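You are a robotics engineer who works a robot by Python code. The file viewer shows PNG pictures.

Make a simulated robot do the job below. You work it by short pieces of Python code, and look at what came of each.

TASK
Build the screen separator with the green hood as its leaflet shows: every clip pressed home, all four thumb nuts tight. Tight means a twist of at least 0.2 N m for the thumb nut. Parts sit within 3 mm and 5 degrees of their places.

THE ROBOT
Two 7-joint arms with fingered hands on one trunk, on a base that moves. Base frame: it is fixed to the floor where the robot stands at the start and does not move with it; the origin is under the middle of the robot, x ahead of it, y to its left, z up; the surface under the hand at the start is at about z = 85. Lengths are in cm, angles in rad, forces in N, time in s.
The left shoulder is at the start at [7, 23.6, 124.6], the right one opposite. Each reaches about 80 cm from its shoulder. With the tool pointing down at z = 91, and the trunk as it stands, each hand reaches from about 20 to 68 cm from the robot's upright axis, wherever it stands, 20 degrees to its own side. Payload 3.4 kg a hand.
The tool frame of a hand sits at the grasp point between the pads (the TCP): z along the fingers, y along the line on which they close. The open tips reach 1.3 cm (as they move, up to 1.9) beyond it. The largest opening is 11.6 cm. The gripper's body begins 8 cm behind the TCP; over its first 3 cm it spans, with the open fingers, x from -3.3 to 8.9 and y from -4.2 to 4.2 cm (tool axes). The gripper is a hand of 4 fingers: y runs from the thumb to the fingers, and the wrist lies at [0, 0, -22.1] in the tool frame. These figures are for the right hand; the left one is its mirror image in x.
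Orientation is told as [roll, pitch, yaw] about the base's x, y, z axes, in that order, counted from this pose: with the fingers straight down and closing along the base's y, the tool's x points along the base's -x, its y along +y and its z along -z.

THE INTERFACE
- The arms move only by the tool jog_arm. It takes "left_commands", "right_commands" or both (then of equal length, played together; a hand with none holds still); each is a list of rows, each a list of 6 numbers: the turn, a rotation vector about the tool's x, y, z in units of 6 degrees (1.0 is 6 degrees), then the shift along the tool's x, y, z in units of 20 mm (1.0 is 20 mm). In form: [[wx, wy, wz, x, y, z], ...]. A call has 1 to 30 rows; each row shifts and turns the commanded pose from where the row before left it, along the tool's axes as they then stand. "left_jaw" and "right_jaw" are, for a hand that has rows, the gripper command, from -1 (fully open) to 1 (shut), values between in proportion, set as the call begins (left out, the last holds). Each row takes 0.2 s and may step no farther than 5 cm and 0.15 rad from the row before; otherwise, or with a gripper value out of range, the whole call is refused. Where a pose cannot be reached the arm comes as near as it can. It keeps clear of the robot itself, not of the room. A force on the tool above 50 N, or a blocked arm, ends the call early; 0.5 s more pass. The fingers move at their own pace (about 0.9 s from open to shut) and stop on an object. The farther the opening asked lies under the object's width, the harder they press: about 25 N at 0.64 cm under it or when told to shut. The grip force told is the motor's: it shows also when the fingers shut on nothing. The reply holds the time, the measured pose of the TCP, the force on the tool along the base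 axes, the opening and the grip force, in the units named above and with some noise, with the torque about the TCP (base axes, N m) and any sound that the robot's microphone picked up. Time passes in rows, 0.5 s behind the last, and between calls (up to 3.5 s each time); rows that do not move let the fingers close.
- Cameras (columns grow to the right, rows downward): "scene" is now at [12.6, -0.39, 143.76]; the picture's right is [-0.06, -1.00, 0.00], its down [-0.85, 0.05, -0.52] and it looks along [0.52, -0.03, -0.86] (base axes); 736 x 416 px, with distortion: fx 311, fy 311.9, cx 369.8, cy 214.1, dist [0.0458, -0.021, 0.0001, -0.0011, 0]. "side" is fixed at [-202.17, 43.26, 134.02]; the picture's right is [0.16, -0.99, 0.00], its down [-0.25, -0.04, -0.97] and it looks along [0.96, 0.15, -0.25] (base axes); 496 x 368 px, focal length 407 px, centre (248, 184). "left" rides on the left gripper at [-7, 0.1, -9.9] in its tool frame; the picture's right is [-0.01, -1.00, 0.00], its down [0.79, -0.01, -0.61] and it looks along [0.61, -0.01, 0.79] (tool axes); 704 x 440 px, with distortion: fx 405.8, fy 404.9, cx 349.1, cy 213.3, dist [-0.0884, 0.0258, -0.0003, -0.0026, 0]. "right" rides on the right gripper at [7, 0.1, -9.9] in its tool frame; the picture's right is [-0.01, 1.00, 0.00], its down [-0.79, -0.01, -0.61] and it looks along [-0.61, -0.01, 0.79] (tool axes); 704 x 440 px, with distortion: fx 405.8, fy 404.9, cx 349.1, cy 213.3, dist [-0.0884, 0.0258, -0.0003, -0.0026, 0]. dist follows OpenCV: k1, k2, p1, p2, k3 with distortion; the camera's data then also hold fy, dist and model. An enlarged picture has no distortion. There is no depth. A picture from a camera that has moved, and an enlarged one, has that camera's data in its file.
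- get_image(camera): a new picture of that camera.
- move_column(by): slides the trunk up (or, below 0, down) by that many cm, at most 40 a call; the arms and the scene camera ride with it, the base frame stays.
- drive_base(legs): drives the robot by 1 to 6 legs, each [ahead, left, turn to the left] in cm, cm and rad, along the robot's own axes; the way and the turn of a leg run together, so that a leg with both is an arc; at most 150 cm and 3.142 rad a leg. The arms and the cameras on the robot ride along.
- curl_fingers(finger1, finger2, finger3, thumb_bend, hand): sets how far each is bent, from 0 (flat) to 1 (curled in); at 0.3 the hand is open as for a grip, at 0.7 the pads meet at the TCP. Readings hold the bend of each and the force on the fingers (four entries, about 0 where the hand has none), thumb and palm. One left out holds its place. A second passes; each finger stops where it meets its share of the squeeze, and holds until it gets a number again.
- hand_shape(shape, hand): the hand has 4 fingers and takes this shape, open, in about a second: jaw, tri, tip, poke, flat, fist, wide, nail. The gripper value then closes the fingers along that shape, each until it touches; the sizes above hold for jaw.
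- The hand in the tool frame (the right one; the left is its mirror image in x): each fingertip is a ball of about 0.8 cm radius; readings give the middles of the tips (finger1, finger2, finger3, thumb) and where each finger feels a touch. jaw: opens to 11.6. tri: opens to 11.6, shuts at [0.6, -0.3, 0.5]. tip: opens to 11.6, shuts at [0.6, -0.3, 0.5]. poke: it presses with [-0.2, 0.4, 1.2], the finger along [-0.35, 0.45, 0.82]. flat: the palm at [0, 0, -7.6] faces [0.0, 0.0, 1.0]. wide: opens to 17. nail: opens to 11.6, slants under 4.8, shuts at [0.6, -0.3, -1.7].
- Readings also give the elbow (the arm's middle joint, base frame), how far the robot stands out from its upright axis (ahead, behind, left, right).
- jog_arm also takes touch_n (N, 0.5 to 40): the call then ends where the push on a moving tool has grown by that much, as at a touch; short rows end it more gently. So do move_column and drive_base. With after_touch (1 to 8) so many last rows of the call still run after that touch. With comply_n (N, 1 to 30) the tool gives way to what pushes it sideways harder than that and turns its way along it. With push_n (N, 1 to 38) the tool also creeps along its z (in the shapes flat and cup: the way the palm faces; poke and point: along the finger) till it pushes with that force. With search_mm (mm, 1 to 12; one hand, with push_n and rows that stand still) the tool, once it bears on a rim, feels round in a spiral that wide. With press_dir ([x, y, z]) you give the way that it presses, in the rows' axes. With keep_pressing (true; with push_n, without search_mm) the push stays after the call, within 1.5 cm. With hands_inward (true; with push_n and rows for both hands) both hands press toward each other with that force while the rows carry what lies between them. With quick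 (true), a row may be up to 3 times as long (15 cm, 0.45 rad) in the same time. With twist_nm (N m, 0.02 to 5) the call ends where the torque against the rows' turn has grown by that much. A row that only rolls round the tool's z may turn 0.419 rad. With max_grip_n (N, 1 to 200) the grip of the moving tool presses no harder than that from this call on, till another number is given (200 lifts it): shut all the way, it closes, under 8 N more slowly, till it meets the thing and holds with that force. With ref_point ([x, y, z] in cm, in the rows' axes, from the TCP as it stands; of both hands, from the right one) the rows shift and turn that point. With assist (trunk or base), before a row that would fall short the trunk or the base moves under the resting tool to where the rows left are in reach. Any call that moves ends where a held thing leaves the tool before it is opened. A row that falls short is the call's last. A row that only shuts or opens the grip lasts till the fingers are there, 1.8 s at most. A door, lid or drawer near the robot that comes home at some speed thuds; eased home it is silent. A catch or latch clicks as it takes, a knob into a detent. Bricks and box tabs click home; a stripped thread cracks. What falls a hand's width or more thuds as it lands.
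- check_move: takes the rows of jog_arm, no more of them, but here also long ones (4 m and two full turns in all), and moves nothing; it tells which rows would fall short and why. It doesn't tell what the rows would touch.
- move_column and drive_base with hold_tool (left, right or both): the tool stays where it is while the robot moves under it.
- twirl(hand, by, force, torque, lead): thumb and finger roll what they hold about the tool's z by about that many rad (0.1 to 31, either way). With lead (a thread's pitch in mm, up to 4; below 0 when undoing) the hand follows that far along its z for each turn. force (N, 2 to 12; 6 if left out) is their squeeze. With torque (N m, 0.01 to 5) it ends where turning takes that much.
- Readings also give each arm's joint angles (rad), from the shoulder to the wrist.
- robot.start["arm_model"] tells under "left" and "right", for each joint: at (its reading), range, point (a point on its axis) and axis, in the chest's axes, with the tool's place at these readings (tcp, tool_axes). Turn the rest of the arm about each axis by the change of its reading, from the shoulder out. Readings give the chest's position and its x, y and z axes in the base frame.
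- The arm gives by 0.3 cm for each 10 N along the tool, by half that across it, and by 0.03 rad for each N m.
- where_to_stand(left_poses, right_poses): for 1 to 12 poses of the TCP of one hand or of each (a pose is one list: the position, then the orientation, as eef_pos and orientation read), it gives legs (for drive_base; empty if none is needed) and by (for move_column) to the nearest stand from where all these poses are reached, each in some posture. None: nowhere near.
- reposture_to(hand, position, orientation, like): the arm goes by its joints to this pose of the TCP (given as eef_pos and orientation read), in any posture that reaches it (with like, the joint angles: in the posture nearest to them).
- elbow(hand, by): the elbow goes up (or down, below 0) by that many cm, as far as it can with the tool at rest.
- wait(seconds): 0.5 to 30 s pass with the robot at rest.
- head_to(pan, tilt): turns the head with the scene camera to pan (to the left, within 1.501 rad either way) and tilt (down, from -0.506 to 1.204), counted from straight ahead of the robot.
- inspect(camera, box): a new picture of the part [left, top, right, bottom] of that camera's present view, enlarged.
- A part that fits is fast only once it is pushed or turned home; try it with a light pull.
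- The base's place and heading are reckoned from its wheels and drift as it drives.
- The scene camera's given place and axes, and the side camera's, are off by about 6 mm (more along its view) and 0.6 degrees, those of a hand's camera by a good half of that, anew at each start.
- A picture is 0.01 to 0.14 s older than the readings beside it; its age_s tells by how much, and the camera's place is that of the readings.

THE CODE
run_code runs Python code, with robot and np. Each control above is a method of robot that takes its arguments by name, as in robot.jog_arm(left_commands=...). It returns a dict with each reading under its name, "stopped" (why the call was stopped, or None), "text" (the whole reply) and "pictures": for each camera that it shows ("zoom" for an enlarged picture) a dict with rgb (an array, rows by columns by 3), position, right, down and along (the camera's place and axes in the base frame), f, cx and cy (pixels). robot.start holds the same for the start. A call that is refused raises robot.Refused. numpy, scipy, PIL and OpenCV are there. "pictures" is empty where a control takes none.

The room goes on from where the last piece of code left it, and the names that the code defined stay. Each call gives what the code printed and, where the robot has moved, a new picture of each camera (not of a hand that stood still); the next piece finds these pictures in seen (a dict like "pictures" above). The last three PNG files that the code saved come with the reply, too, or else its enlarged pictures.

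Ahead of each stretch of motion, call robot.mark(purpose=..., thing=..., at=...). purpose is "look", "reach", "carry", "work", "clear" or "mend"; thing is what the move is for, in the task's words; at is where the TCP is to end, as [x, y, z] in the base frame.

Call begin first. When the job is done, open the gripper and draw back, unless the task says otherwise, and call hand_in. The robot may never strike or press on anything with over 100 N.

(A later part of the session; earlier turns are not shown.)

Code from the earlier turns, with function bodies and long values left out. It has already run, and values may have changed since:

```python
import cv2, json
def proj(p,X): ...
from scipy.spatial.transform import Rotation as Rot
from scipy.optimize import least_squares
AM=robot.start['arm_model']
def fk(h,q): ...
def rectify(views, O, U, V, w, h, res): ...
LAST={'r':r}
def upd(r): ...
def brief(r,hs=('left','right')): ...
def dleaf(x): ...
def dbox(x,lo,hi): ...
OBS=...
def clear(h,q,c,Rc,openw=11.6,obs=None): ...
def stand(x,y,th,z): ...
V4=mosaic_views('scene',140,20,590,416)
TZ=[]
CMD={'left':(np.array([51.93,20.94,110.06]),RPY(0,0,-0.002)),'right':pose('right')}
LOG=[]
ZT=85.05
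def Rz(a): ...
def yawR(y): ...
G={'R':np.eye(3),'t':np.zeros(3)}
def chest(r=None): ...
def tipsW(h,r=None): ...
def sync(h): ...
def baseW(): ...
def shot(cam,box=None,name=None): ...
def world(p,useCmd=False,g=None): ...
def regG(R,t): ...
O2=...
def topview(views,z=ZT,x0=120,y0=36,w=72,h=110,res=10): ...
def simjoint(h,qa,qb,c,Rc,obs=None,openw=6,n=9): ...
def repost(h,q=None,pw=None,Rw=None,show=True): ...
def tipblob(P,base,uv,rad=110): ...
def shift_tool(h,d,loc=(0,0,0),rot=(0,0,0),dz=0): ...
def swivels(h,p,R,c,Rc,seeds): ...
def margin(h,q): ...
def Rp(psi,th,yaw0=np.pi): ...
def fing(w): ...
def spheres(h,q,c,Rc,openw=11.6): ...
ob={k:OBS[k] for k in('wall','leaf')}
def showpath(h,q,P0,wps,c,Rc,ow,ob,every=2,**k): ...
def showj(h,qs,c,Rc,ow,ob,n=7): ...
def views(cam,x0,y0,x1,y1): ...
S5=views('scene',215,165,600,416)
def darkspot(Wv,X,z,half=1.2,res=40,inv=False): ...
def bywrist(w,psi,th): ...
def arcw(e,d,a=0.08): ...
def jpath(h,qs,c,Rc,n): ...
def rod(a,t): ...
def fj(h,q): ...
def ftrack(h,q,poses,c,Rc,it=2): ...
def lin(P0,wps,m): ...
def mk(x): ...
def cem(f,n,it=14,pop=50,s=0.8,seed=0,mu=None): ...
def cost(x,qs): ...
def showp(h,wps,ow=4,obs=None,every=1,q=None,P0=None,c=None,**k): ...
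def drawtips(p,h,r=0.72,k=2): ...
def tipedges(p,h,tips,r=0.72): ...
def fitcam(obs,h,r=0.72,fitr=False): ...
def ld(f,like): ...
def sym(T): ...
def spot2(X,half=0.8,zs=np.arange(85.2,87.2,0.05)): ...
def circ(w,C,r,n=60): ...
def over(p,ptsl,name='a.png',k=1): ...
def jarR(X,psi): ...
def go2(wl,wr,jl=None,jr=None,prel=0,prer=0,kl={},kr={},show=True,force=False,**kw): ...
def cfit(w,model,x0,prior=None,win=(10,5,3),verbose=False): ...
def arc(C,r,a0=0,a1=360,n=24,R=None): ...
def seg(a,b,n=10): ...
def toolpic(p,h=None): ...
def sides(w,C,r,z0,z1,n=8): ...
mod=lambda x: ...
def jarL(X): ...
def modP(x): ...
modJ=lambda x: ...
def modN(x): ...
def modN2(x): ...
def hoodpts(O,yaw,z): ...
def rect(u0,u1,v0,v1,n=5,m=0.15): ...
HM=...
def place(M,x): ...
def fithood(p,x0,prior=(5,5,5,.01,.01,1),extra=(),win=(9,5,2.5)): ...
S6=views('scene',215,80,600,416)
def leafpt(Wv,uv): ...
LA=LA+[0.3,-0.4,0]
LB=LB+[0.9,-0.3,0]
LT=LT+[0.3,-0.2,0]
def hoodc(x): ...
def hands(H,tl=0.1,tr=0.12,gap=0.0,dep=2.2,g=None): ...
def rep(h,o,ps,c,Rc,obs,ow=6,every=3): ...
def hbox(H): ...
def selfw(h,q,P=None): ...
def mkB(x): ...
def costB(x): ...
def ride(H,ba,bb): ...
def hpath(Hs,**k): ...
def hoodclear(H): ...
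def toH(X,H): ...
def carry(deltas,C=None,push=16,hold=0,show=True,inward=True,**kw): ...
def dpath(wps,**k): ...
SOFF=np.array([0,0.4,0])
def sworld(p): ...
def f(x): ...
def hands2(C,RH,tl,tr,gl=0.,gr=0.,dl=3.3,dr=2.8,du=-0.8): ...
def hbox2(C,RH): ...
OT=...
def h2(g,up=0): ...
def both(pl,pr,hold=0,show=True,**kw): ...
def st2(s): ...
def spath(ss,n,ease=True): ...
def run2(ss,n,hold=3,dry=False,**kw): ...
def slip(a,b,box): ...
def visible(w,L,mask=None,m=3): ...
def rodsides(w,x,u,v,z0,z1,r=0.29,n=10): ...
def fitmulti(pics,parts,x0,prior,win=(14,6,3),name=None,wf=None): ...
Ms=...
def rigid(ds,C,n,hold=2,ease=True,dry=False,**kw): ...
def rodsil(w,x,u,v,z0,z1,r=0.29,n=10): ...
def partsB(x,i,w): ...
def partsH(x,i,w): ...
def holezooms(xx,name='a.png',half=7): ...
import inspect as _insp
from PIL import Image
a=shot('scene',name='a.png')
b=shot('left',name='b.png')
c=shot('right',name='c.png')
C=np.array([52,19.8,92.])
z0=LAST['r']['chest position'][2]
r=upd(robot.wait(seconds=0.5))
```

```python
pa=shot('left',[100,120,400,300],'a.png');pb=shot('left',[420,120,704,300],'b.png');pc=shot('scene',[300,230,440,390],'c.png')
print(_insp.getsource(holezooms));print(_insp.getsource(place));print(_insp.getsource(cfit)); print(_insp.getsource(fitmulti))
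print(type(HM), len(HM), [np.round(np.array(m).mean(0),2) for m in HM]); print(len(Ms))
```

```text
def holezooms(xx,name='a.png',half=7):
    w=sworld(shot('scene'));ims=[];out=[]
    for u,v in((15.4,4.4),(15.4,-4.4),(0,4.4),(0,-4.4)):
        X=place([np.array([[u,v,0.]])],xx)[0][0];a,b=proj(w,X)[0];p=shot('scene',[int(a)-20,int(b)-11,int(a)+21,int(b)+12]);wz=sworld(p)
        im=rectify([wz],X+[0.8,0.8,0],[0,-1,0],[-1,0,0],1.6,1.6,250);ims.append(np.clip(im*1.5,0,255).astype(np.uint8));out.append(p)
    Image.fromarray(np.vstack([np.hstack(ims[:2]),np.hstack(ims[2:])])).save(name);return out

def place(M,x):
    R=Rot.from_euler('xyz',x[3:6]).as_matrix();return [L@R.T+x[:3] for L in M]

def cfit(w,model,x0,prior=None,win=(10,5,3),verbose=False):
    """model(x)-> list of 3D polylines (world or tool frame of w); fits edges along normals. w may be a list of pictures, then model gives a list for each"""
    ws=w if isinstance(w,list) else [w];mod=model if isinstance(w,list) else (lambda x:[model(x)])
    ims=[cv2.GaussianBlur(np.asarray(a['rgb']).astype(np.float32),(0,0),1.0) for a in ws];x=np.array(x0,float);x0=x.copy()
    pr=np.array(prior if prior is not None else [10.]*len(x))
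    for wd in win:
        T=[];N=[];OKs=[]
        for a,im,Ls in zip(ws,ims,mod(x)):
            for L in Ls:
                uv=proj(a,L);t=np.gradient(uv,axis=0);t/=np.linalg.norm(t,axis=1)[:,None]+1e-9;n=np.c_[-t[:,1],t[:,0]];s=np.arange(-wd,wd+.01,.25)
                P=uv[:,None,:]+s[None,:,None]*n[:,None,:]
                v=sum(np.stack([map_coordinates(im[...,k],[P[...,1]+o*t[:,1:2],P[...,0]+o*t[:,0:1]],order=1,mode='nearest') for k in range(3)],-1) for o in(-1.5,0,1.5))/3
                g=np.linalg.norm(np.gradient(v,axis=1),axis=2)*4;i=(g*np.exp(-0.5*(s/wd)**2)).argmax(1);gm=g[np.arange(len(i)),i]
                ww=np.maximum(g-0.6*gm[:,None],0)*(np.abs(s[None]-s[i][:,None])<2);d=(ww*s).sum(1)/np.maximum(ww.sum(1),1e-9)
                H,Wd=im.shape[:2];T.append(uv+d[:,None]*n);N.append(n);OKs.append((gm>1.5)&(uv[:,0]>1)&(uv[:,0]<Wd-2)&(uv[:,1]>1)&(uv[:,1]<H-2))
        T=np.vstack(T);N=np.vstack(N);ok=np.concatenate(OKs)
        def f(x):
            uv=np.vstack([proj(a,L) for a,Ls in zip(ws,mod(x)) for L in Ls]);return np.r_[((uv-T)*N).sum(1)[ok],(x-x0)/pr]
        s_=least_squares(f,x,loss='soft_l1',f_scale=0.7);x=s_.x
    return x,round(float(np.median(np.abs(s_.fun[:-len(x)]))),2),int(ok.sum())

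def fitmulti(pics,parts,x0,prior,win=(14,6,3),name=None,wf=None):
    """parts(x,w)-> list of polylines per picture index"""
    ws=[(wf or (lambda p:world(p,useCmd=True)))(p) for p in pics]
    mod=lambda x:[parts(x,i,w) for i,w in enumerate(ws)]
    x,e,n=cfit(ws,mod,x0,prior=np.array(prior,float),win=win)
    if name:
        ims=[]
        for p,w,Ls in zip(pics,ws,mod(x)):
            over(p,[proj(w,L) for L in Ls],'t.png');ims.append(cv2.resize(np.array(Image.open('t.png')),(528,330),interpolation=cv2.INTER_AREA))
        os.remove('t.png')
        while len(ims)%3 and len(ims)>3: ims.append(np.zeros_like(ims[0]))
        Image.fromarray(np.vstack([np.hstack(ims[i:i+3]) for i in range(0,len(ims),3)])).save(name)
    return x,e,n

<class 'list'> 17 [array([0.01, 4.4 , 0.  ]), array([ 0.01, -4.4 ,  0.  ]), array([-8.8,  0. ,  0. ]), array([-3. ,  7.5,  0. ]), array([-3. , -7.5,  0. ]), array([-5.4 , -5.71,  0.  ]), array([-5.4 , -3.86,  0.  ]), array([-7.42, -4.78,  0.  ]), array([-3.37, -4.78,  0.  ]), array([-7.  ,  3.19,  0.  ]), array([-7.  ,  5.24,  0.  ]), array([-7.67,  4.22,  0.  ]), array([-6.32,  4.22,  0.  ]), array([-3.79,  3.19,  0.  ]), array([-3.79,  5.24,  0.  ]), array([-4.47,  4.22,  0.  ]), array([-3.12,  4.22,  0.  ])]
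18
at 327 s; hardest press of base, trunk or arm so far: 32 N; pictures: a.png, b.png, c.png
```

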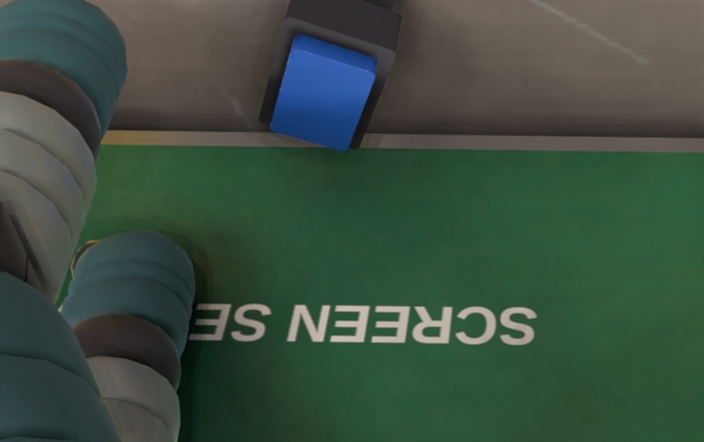

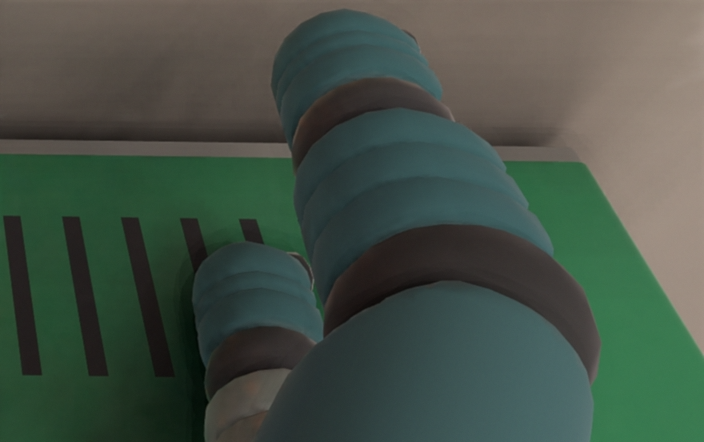

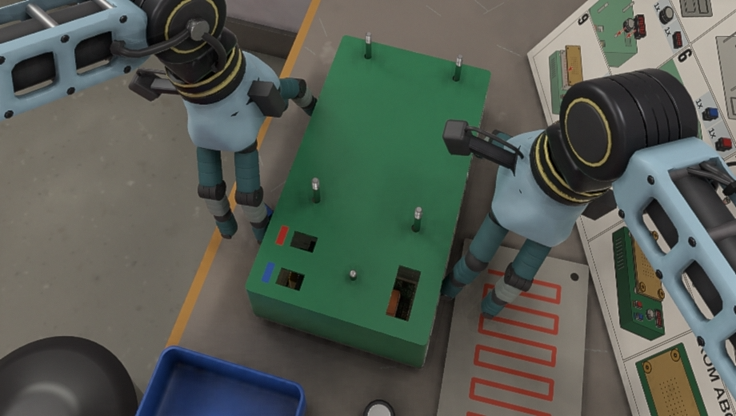

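```python
import os,glob
print(glob.glob('*.png'))
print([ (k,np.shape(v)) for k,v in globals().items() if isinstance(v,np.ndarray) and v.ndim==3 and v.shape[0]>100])
print(LA,LB,LT)
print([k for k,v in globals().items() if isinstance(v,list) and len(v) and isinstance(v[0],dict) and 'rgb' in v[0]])
```

```text
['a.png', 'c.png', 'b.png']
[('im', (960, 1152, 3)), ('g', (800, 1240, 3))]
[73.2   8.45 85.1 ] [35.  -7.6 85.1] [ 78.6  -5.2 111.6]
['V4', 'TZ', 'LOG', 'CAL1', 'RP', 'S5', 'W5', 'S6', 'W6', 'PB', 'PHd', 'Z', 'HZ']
at 327 s; hardest press of base, trunk or arm so far: 32 N; pictures: none, as the robot has not moved
```

```python
print(len(V4),len(TZ),len(S5),len(S6), [k for k in V4[0]])
U=(LA-LB);Lw=np.linalg.norm(U);U/=Lw;Vv=(LA-LT);Lh=np.linalg.norm(Vv);Vv/=Lh
print(Lw,Lh)
im=rectify(V4,LT+(-U)*-4-Vv*3,-U,Vv,Lw+8,Lh+6,32)
Image.fromarray(np.clip(im*1.3,0,255).astype(np.uint8)).save('a.png')
```

```text
35 4 20 24 ['position', 'right', 'down', 'along', 'f', 'cx', 'cy', 'age_s', 'rgb']
41.43479817737743 30.29410008566024
at 327 s; hardest press of base, trunk or arm so far: 32 N; pictures: a.png
```

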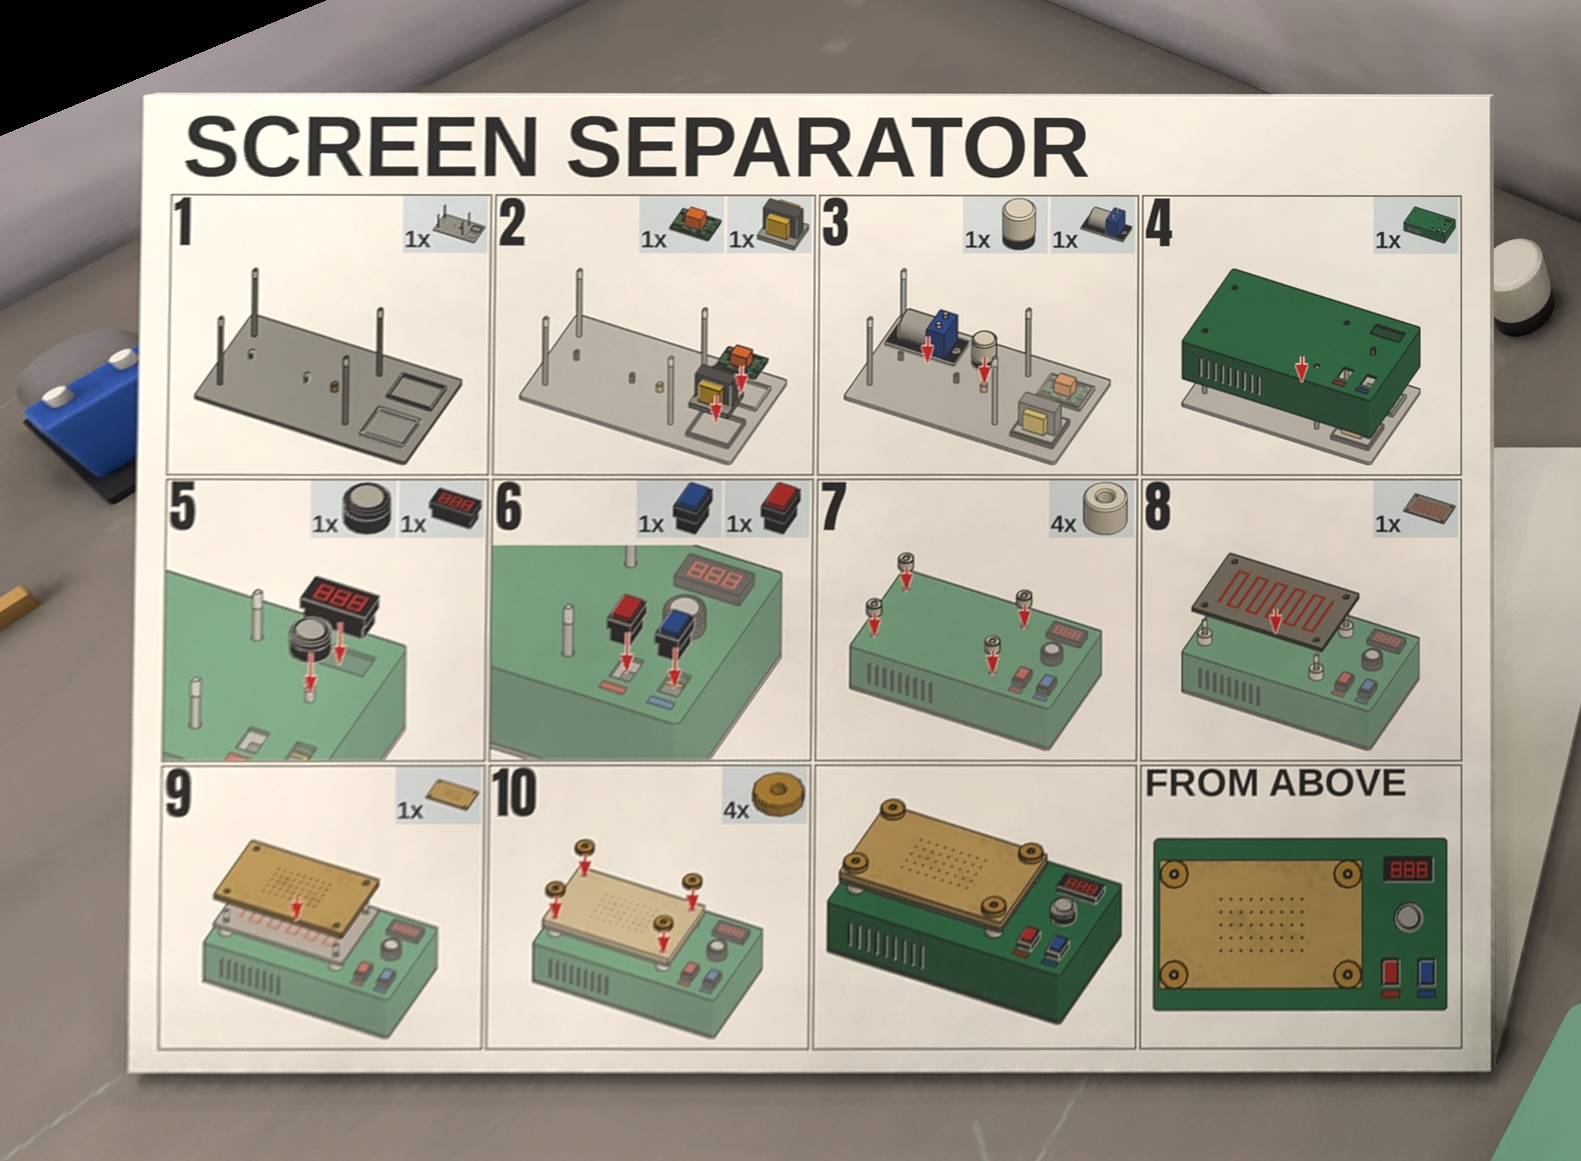

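```python
seenS={}
for p in LOG:
    r=p['r']
    for h in('left','right'):
        k=(h,r[h+'_shape'],round(r[h+'_opening']))
        if k not in seenS: seenS[k]=(r['time'],r[h+'_bend'],r[h+'_fingertips'])
for k,v in sorted(seenS.items()): print(k,v)
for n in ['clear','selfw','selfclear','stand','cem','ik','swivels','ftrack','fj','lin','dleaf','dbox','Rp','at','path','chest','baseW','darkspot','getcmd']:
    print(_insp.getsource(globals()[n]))
print(ob.keys(),OBS.keys(),O2.keys(),OT.keys())
```

```text
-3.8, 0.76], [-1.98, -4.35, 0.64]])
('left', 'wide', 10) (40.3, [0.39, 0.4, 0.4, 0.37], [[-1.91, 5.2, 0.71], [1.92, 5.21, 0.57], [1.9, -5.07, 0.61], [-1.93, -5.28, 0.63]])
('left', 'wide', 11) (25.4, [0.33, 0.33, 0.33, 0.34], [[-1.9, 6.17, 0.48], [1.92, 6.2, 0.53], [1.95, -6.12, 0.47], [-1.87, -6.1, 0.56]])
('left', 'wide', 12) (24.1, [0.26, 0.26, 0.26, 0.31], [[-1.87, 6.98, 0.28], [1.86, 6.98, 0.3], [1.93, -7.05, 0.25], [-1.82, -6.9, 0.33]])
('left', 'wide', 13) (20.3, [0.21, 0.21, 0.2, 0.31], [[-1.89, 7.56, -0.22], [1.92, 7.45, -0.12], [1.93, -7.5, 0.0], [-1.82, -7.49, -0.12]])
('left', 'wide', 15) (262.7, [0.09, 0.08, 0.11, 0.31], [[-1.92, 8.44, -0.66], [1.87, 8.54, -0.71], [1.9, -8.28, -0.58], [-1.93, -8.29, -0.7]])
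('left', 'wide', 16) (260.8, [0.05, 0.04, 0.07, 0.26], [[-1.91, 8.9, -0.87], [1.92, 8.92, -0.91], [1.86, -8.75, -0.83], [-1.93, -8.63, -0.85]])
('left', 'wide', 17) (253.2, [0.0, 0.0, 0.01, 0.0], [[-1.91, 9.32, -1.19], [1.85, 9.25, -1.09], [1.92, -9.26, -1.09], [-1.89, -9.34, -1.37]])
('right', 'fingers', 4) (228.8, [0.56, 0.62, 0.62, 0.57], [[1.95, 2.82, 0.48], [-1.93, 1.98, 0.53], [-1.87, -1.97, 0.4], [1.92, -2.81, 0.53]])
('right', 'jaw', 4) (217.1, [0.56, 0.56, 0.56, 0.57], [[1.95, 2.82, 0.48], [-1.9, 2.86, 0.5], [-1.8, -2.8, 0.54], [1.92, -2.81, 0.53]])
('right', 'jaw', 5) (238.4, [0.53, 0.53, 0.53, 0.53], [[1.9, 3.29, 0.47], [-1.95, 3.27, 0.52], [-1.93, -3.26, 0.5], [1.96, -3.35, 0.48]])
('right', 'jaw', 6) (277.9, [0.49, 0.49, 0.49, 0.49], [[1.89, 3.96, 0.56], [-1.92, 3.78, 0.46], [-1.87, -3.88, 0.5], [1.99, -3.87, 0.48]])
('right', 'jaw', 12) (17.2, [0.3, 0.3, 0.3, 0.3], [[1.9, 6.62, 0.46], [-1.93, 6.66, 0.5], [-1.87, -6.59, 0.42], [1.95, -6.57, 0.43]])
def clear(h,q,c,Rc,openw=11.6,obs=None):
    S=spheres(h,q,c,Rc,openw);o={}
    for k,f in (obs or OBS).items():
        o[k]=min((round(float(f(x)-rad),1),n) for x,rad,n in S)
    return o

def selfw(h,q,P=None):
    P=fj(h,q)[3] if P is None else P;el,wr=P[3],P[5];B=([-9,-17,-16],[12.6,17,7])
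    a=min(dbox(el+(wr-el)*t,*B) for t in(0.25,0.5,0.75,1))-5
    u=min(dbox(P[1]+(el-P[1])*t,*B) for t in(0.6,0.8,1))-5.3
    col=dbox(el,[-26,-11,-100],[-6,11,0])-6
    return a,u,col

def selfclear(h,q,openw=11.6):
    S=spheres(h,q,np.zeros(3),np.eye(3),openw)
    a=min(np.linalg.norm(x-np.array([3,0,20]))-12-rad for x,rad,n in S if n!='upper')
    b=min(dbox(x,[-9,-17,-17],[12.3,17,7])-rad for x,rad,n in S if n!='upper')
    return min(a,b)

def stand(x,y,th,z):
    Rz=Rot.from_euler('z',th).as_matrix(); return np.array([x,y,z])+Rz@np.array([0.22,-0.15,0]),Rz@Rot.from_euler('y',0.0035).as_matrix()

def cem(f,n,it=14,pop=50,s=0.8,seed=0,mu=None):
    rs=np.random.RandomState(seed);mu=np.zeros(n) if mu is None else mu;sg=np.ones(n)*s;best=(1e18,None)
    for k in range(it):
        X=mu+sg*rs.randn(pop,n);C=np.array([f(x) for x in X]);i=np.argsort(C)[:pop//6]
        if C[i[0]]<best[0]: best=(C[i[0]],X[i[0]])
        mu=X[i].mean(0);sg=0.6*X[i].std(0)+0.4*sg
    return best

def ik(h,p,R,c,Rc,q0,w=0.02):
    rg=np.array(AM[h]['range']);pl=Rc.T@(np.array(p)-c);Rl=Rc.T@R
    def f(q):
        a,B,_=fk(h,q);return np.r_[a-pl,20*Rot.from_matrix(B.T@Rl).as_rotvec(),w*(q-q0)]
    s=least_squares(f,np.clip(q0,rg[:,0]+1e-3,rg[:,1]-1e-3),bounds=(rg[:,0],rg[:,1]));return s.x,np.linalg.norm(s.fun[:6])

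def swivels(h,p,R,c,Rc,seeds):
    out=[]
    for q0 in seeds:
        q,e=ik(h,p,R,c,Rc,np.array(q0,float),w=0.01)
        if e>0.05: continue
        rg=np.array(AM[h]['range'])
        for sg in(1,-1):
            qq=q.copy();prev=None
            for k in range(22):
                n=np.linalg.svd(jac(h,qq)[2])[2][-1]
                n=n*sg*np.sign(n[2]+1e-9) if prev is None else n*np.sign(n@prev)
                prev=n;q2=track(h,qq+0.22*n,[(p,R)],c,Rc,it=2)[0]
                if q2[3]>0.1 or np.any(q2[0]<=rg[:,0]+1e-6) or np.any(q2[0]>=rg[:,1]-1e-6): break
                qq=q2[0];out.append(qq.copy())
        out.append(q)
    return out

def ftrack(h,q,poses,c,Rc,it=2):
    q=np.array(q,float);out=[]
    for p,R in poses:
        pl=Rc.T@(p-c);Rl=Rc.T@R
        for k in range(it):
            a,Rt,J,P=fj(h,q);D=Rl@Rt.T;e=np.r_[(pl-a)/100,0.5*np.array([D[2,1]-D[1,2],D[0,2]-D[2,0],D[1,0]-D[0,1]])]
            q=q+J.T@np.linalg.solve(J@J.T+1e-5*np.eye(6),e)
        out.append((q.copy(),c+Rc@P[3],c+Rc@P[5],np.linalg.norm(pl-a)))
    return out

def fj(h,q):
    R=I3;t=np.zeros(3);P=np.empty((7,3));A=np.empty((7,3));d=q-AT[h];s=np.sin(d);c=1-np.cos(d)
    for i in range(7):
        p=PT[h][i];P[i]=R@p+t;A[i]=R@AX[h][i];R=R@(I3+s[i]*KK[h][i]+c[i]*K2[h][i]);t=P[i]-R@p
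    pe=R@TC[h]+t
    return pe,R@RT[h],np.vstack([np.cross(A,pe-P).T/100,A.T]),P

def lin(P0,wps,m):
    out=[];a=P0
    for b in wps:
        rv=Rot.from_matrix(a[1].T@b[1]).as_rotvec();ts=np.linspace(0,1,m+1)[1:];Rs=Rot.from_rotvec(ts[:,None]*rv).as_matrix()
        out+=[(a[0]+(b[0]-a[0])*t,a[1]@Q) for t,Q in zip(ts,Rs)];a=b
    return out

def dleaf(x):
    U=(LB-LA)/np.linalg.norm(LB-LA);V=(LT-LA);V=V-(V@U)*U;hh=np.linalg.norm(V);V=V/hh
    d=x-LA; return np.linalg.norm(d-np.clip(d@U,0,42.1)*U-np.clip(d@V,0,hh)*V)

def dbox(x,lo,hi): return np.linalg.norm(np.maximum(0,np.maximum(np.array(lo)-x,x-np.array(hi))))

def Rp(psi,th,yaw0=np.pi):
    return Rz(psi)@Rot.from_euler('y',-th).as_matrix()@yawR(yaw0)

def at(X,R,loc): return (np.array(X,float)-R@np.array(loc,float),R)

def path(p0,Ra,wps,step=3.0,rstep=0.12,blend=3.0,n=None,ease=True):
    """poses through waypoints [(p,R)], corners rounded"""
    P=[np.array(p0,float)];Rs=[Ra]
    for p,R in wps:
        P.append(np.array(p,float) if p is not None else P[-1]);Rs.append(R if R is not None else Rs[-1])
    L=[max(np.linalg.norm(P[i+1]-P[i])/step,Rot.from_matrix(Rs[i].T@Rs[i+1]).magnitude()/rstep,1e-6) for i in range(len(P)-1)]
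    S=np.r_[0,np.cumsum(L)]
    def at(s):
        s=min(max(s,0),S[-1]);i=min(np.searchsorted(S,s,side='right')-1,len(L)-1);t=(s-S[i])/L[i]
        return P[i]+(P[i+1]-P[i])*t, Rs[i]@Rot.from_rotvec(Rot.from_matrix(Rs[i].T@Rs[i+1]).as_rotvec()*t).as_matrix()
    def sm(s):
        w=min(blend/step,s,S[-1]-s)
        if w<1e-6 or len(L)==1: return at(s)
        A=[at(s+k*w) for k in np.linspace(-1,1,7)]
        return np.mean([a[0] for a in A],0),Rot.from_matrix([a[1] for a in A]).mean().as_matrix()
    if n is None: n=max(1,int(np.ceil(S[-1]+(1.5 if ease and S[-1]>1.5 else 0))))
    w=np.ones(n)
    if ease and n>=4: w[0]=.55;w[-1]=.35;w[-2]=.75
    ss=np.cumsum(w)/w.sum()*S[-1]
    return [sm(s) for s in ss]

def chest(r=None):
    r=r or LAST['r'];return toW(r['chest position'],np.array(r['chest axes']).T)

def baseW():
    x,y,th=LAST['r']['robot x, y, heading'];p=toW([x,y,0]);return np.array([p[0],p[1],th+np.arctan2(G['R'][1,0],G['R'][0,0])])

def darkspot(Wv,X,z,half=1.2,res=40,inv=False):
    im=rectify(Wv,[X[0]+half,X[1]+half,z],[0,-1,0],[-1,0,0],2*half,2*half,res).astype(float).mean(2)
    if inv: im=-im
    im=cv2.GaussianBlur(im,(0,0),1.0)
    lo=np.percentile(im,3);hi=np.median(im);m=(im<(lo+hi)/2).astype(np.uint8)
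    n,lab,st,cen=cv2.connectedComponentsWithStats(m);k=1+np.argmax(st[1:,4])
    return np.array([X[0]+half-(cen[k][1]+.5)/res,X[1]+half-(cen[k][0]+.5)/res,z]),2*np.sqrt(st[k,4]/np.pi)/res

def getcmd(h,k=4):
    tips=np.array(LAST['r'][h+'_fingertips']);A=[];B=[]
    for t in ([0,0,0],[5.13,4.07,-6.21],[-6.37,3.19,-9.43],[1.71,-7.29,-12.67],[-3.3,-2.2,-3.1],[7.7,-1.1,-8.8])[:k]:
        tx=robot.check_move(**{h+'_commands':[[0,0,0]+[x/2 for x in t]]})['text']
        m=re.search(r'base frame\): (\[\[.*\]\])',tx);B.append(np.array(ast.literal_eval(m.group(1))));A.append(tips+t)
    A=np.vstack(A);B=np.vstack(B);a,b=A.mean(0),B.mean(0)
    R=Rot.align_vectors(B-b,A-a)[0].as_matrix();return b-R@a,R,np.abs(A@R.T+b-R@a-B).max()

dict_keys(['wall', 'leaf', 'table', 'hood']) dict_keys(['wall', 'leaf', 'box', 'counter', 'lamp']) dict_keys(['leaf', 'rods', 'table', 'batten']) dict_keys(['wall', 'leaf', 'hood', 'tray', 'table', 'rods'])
at 327 s; hardest press of base, trunk or arm so far: 32 N; pictures: none, as the robot has not moved
```

```python
O=LT+U*4-Vv*3
ims=[]
for (u,v,w,h) in ((15,16.5,9,7),(31,26,7,6),(40.5,25.5,6,6.5),(7,16.5,7,7)):
    im=rectify(V4,O-U*u+Vv*v,-U,Vv,w,h,80);ims.append(cv2.resize(np.clip(im*1.5,0,255).astype(np.uint8),(int(w*560/h),560)))
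Image.fromarray(np.hstack(ims[:2])).save('a.png');Image.fromarray(np.hstack(ims[2:])).save('b.png')
pc=shot('left',[180,80,310,190],'c.png')
```

```text
at 327 s; hardest press of base, trunk or arm so far: 32 N; pictures: a.png, b.png, c.png
```

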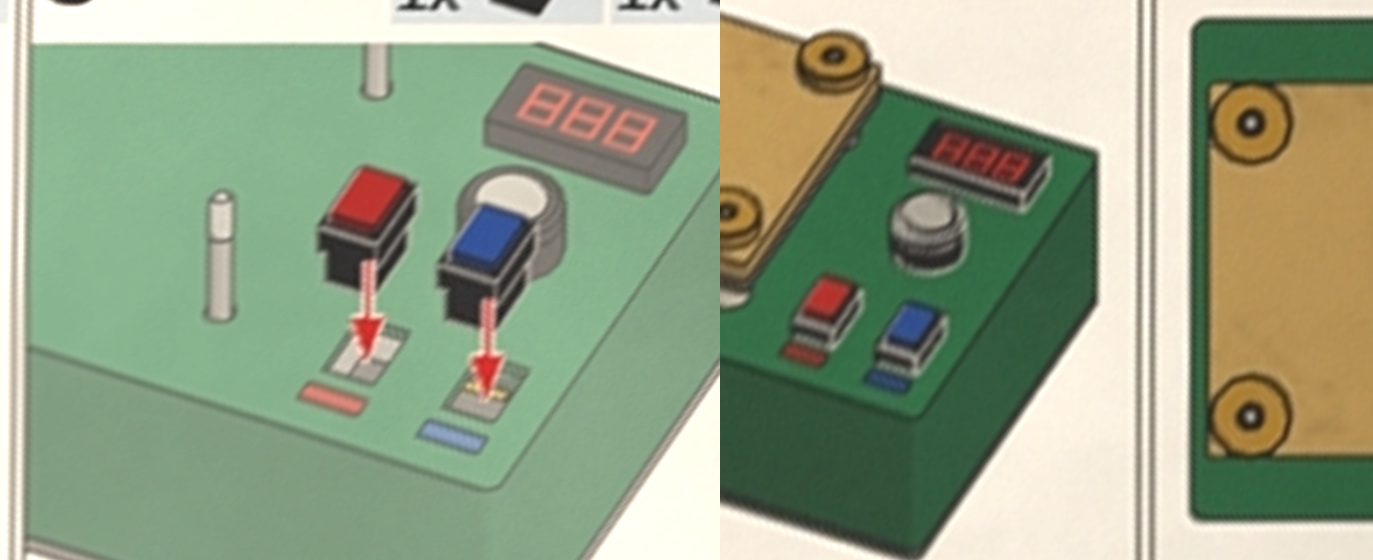

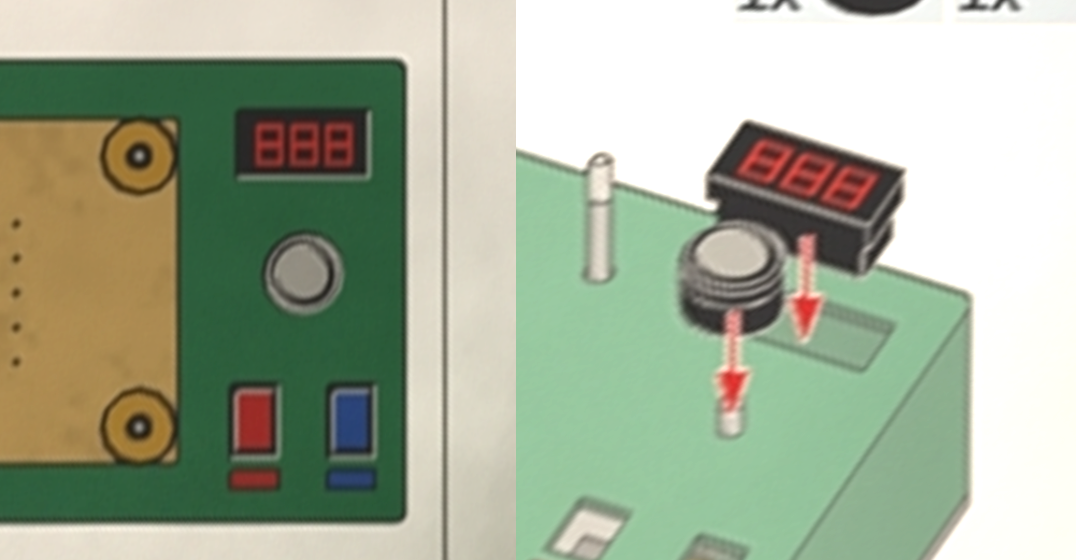

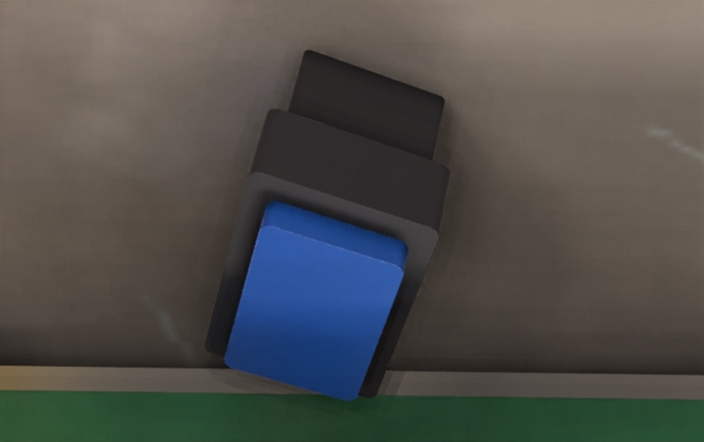

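```python
w=world(pc)
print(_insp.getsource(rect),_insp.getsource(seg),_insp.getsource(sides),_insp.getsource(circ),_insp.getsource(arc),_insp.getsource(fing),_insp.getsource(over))
# corners: (level, sign a, sign b, pixel)
obs=[('b0',-1,1,(305,49)),('b0',1,1,(446,96)),('f0',-1,1,(267,106)),('f0',1,1,(452,164)),('f1',-1,1,(248,170)),('f1',1,1,(440,229)),('f1',-1,-1,(204,352)),('r0',-1,1,(266,199)),('r0',1,1,(409,243)),('r1',-1,1,(260,223)),('r1',1,1,(404,267)),('r1',-1,-1,(222,367)),('r1',1,-1,(357,402))]
def f(x):
    cx,cy,th,ab,bb,af,bf,ar,br,h0,h1,h2=x;R=Rz(th);o=[]
    for k,sa,sb,uv in obs:
        a,b={'b':(ab,bb),'f':(af,bf),'r':(ar,br)}[k[0]];z={'b0':0,'f0':h0,'f1':h1,'r0':h1,'r1':h2}[k]
        o+=list(proj(w,np.array([cx,cy,ZT+z])+R@[sa*a,sb*b,0])[0]-uv)
    return np.r_[o,(bb-0.98)*200,(bf-bb-(af-ab))*100]
s=least_squares(f,[48.3,29.3,-0.3,.63,.98,.8,1.15,.6,.9,1.2,2,2.3]);print(s.x.round(3),np.abs(s.fun).max())
```

```text
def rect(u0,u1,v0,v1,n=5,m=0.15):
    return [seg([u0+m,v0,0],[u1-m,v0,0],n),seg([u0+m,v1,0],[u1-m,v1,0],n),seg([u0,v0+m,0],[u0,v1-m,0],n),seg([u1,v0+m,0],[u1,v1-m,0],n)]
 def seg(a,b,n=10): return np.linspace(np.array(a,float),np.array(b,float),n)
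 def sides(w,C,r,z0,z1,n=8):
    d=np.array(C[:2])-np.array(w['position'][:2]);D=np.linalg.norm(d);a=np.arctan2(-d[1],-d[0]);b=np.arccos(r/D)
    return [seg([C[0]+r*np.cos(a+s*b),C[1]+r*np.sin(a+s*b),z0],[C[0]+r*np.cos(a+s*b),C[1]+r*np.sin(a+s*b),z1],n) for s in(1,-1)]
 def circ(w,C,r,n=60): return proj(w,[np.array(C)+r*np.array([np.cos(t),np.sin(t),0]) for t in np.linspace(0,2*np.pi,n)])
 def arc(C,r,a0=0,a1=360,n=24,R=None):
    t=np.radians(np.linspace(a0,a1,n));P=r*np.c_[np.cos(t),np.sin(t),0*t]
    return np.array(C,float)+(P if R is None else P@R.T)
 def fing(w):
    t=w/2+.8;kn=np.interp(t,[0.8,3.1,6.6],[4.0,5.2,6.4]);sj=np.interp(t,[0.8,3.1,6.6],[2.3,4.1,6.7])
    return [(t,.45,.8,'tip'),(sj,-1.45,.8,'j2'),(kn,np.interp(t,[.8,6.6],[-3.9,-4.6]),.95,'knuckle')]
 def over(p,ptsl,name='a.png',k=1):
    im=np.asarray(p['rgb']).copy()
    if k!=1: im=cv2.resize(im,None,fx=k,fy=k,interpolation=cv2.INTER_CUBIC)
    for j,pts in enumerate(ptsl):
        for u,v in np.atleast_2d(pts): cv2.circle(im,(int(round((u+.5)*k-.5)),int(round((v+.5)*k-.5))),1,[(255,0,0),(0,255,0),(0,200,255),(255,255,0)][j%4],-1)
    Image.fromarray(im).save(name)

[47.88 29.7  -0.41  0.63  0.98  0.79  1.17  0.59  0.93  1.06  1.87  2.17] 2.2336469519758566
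at 327 s; hardest press of base, trunk or arm so far: 32 N; pictures: none, as the robot has not moved
```

```python
S7=views('scene',270,130,560,416);W7=[sworld(p) for p in S7]
V4s=[dict(p,position=np.array(p['position'])+SOFF) for p in V4]
print(SOFF)
im1=rectify(V4s,[100,36,ZT+.3],[0,-1,0],[-1,0,0],45,72,14);im2=rectify(W7,[100,36,ZT+.3],[0,-1,0],[-1,0,0],45,72,14)
Image.fromarray(np.clip(np.hstack([im1,im2])*1.3,0,255).astype(np.uint8)).save('a.png')
```

```text
[0.  0.4 0. ]
at 327 s; hardest press of base, trunk or arm so far: 32 N; pictures: a.png
```

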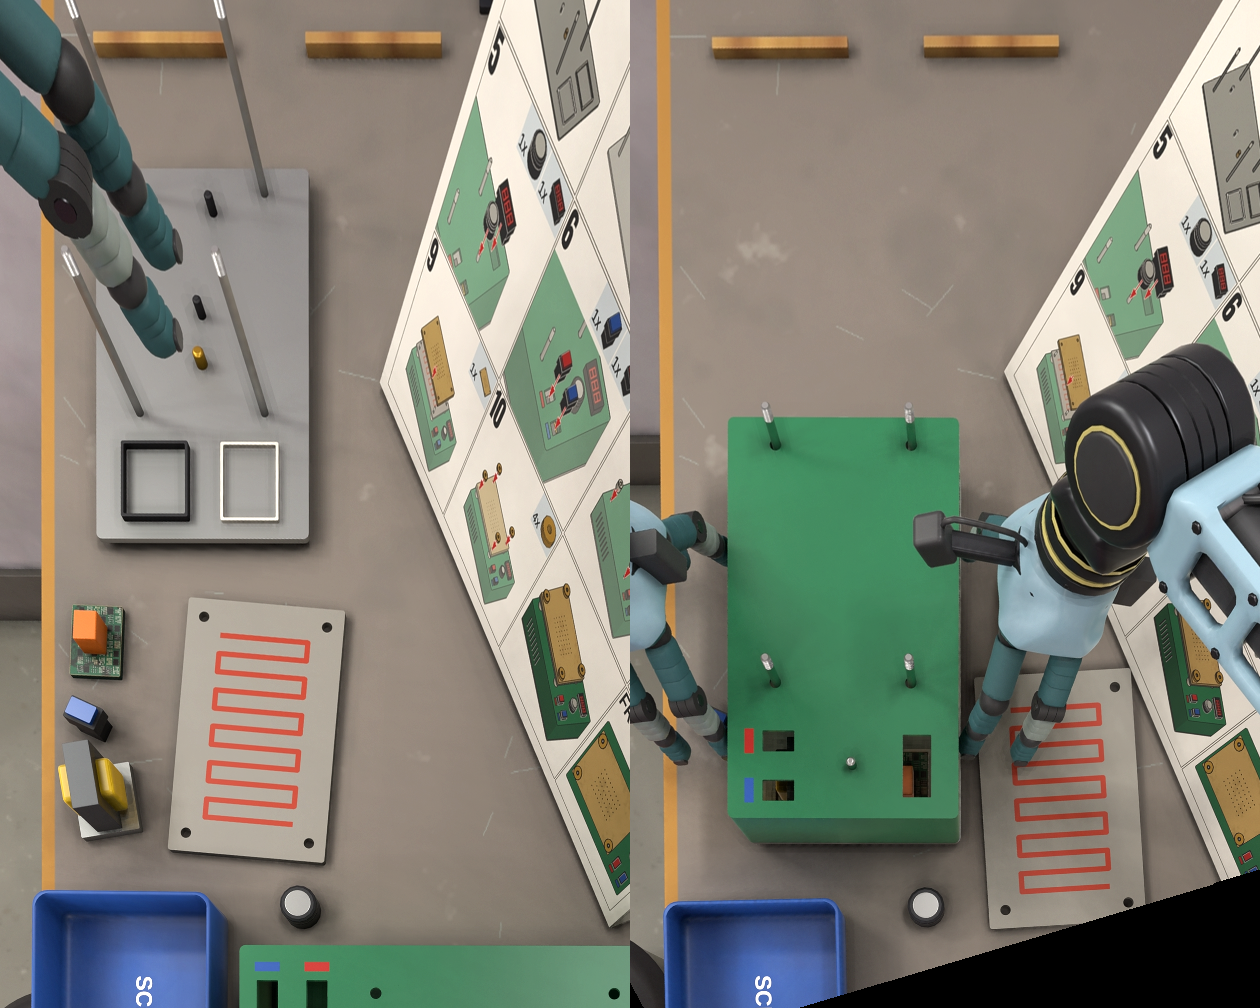

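```python
Rr=Rz(-0.010);c0=np.array([40,19,0.]);regG(Rr,c0-Rr@c0+np.array([0.0,-0.38,0]))
print(G,baseW())
S7=[shot('scene',b) for b in ([325,290,410,370],[350,235,420,290])]
W7=[sworld(p) for p in S7]
def hoodtop(x):
    return place(HM,x)
x,e,n=cfit(W7[0],lambda x:place(HM,np.r_[x[:3],0,0,x[3]]),[48.4,19.4,91.8,-0.01],prior=np.array([1,1,.02,.05]));print(x,e,n)
over(S7[0],[proj(W7[0],L) for L in place(HM,np.r_[x[:3],0,0,x[3]])],'a.png')
pl=shot('left');wl=world(pl)
def side(x):
    R=Rz(x[3]);P=lambda u,v,z:np.array([x[0],x[1],0])+R@[u,v,0]+[0,0,z]
    return [seg(P(-1.5,7.5,x[2]),P(8,7.5,x[2]),14),seg(P(2,7.5,x[4]),P(10,7.5,x[4]),14)]+sides(wl,P(0,4.4,0),0.3,x[2]+.4,x[2]+2.2)
x2,e,n=cfit(wl,side,[48.3,19.4,91.8,-0.01,85.85],prior=np.array([1,.05,1,.05,1]),win=(8,4,2));print(x2,e,n)
over(pl,[proj(wl,L) for L in side(x2)],'b.png',2)
```

```text
{'R': array([[ 1.,  0.,  0.],
       [-0.,  1.,  0.],
       [ 0.,  0.,  1.]]), 't': array([-0.26, -0.32,  0.  ])} [6.72 8.05 0.03]
[48.4  19.43 92.07 -0.01] 0.19 123
[48.22 19.39 92.02 -0.01 85.67] 0.17 44
at 327 s; hardest press of base, trunk or arm so far: 32 N; pictures: a.png, b.png
```

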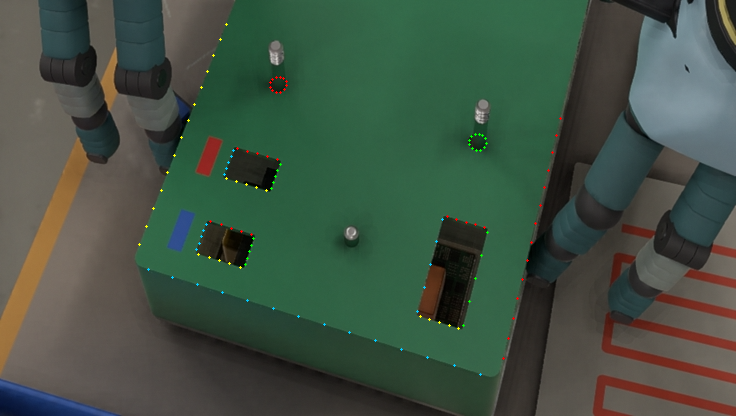

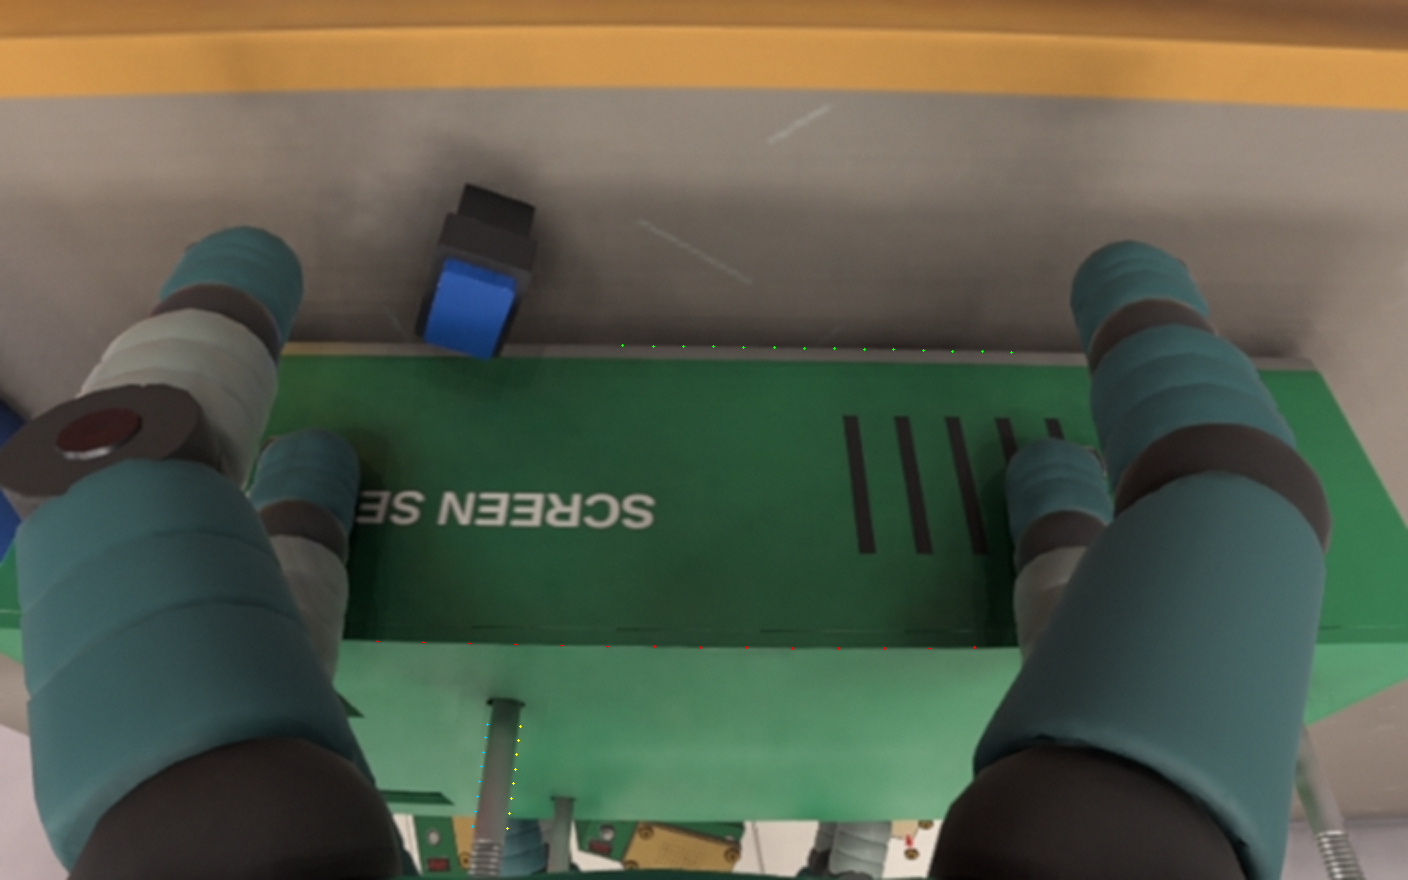

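```python
B0=np.array([48.32,19.41,92.02]);BY=-0.012
def BL(u,v,z=0): return B0+Rz(BY)@np.array([u,v,z],float)
RODS=[BL(0,4.4),BL(0,-4.4),BL(15.4,4.4),BL(15.4,-4.4)]
def drods(x): return min(np.hypot(np.linalg.norm(x[:2]-p[:2]),max(0,x[2]-95.6))-0.3 for p in RODS)
def dtray(x):
    lo,hi=np.array([20,18.8]),np.array([35.5,33.]);rr=1.5
    d=np.linalg.norm(np.maximum(0,np.maximum(lo+rr-x[:2],x[:2]-hi+rr)))-rr
    return np.hypot(max(d,0),max(0,x[2]-89.5))
ob={'wall':OT['wall'],'leaf':dleaf,'hood':lambda x:dbox(x,[39.45,11.9,85],[65.6,27,92.02]),'rods':drods,'tray':dtray,'box':OBS['box']}
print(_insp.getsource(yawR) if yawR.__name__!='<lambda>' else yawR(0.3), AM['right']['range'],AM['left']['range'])
def simR(bx,by,th,cz,wps,q0=None,P0=None,h='right',m=6,ow=8):
    c,Rc=stand(bx,by,th,cz);q=np.array(LAST['r'][h+'_joint angles']) if q0 is None else q0
    if P0 is None:
        p,R,_=fk(h,q);P0=(c+Rc@p,Rc@R)
    ps=lin(P0,wps,m);o=ftrack(h,q,ps,c,Rc,it=3);out=[]
    for i in range(len(wps)):
        oo=o[i*m:(i+1)*m]
        cl=[clear(h,x[0],c,Rc,ow,ob) for x in oo[1::2]]
        print('  ',i,oo[-1][0],'el',oo[-1][1].round(),'err',round(max(x[3] for x in oo),1),'self',np.min([selfw(h,x[0]) for x in oo],0).round(1),' '.join(f"{k}:{min(x[k] for x in cl)[0]}{min(x[k] for x in cl)[1][:3]}" for k in ob if min(x[k] for x in cl)[0]<6))
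    return o[-1][0]
def Rv(yaw,pitch=0.,roll=0.):
    """fingers down, turned by yaw, then leaning so that the tips point ahead (+x) by pitch, and to the left (+y) by roll"""
    return Rot.from_euler('x',roll).as_matrix()@Rot.from_euler('y',-pitch).as_matrix()@yawR(yaw)
c,Rc=chest();q=np.array(LAST['r']['right_joint angles'])
q1=ftrack('right',q,lin(CMD['right'],[(np.array([50,7,97.]),Rv(-1.4,0,0.3))],5),c,Rc,3)[-1][0]
for b in ((6.72,8.05,0.03,143),(-2,8.05,0.03,138),(-4,8,0,130),(-4,8,-0.15,135)):
    print(b);simR(*b,[(np.array([36,3,98.]),Rv(-0.8,0.1,0.1)),(np.array([29,-12,96.]),Rv(-0.2,0.15)),(np.array([33,-24,93.]),Rv(0,0.15)),(np.array([35.4,-25.5,87.3]),Rv(0,0.08))],q0=q1)
```

```text
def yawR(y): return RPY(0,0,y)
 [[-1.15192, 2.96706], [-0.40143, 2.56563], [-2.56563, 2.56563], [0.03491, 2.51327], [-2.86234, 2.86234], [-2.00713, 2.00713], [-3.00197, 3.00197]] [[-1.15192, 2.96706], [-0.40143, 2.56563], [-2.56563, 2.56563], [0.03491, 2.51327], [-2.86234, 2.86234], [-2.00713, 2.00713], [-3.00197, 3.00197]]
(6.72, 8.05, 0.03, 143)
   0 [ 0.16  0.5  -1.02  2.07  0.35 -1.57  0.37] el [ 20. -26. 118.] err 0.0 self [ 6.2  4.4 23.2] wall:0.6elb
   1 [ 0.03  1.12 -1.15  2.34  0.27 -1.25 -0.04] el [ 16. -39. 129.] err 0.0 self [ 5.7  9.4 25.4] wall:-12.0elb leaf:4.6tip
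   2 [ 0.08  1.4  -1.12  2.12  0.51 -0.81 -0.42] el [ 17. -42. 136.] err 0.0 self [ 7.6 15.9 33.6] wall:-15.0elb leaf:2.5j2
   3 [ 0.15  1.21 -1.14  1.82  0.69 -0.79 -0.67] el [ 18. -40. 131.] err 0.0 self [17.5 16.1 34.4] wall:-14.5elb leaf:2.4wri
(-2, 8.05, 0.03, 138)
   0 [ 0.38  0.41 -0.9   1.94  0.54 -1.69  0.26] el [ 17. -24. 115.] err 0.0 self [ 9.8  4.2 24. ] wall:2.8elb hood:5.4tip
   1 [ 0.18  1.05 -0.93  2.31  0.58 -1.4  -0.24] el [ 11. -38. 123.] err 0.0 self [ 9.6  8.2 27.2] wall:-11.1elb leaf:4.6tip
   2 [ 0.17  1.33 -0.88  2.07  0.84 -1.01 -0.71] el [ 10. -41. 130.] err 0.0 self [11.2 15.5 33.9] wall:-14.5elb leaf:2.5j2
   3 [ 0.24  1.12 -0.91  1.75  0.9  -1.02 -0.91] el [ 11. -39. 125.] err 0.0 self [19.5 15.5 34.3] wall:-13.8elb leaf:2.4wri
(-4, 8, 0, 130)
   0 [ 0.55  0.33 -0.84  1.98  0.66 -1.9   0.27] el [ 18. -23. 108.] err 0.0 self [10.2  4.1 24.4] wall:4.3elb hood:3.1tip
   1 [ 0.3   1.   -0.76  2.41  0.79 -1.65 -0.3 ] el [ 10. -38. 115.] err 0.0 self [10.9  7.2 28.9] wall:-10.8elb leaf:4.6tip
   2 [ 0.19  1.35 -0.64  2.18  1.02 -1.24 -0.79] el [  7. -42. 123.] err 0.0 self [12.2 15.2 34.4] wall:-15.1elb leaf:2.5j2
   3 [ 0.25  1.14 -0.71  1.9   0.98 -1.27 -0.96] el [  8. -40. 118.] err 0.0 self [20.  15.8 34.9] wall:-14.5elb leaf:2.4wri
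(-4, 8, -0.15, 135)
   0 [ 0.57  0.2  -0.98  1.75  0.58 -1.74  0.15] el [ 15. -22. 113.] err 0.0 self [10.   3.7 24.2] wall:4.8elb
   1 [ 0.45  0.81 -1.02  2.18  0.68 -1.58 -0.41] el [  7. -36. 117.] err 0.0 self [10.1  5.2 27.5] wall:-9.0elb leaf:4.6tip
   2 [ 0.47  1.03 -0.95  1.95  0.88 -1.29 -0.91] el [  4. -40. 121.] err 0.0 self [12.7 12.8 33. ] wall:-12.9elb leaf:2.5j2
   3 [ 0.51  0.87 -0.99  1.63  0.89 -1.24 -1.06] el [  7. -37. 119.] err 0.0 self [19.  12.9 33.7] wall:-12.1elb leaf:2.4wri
at 327 s; hardest press of base, trunk or arm so far: 32 N; pictures: none, as the robot has not moved
```

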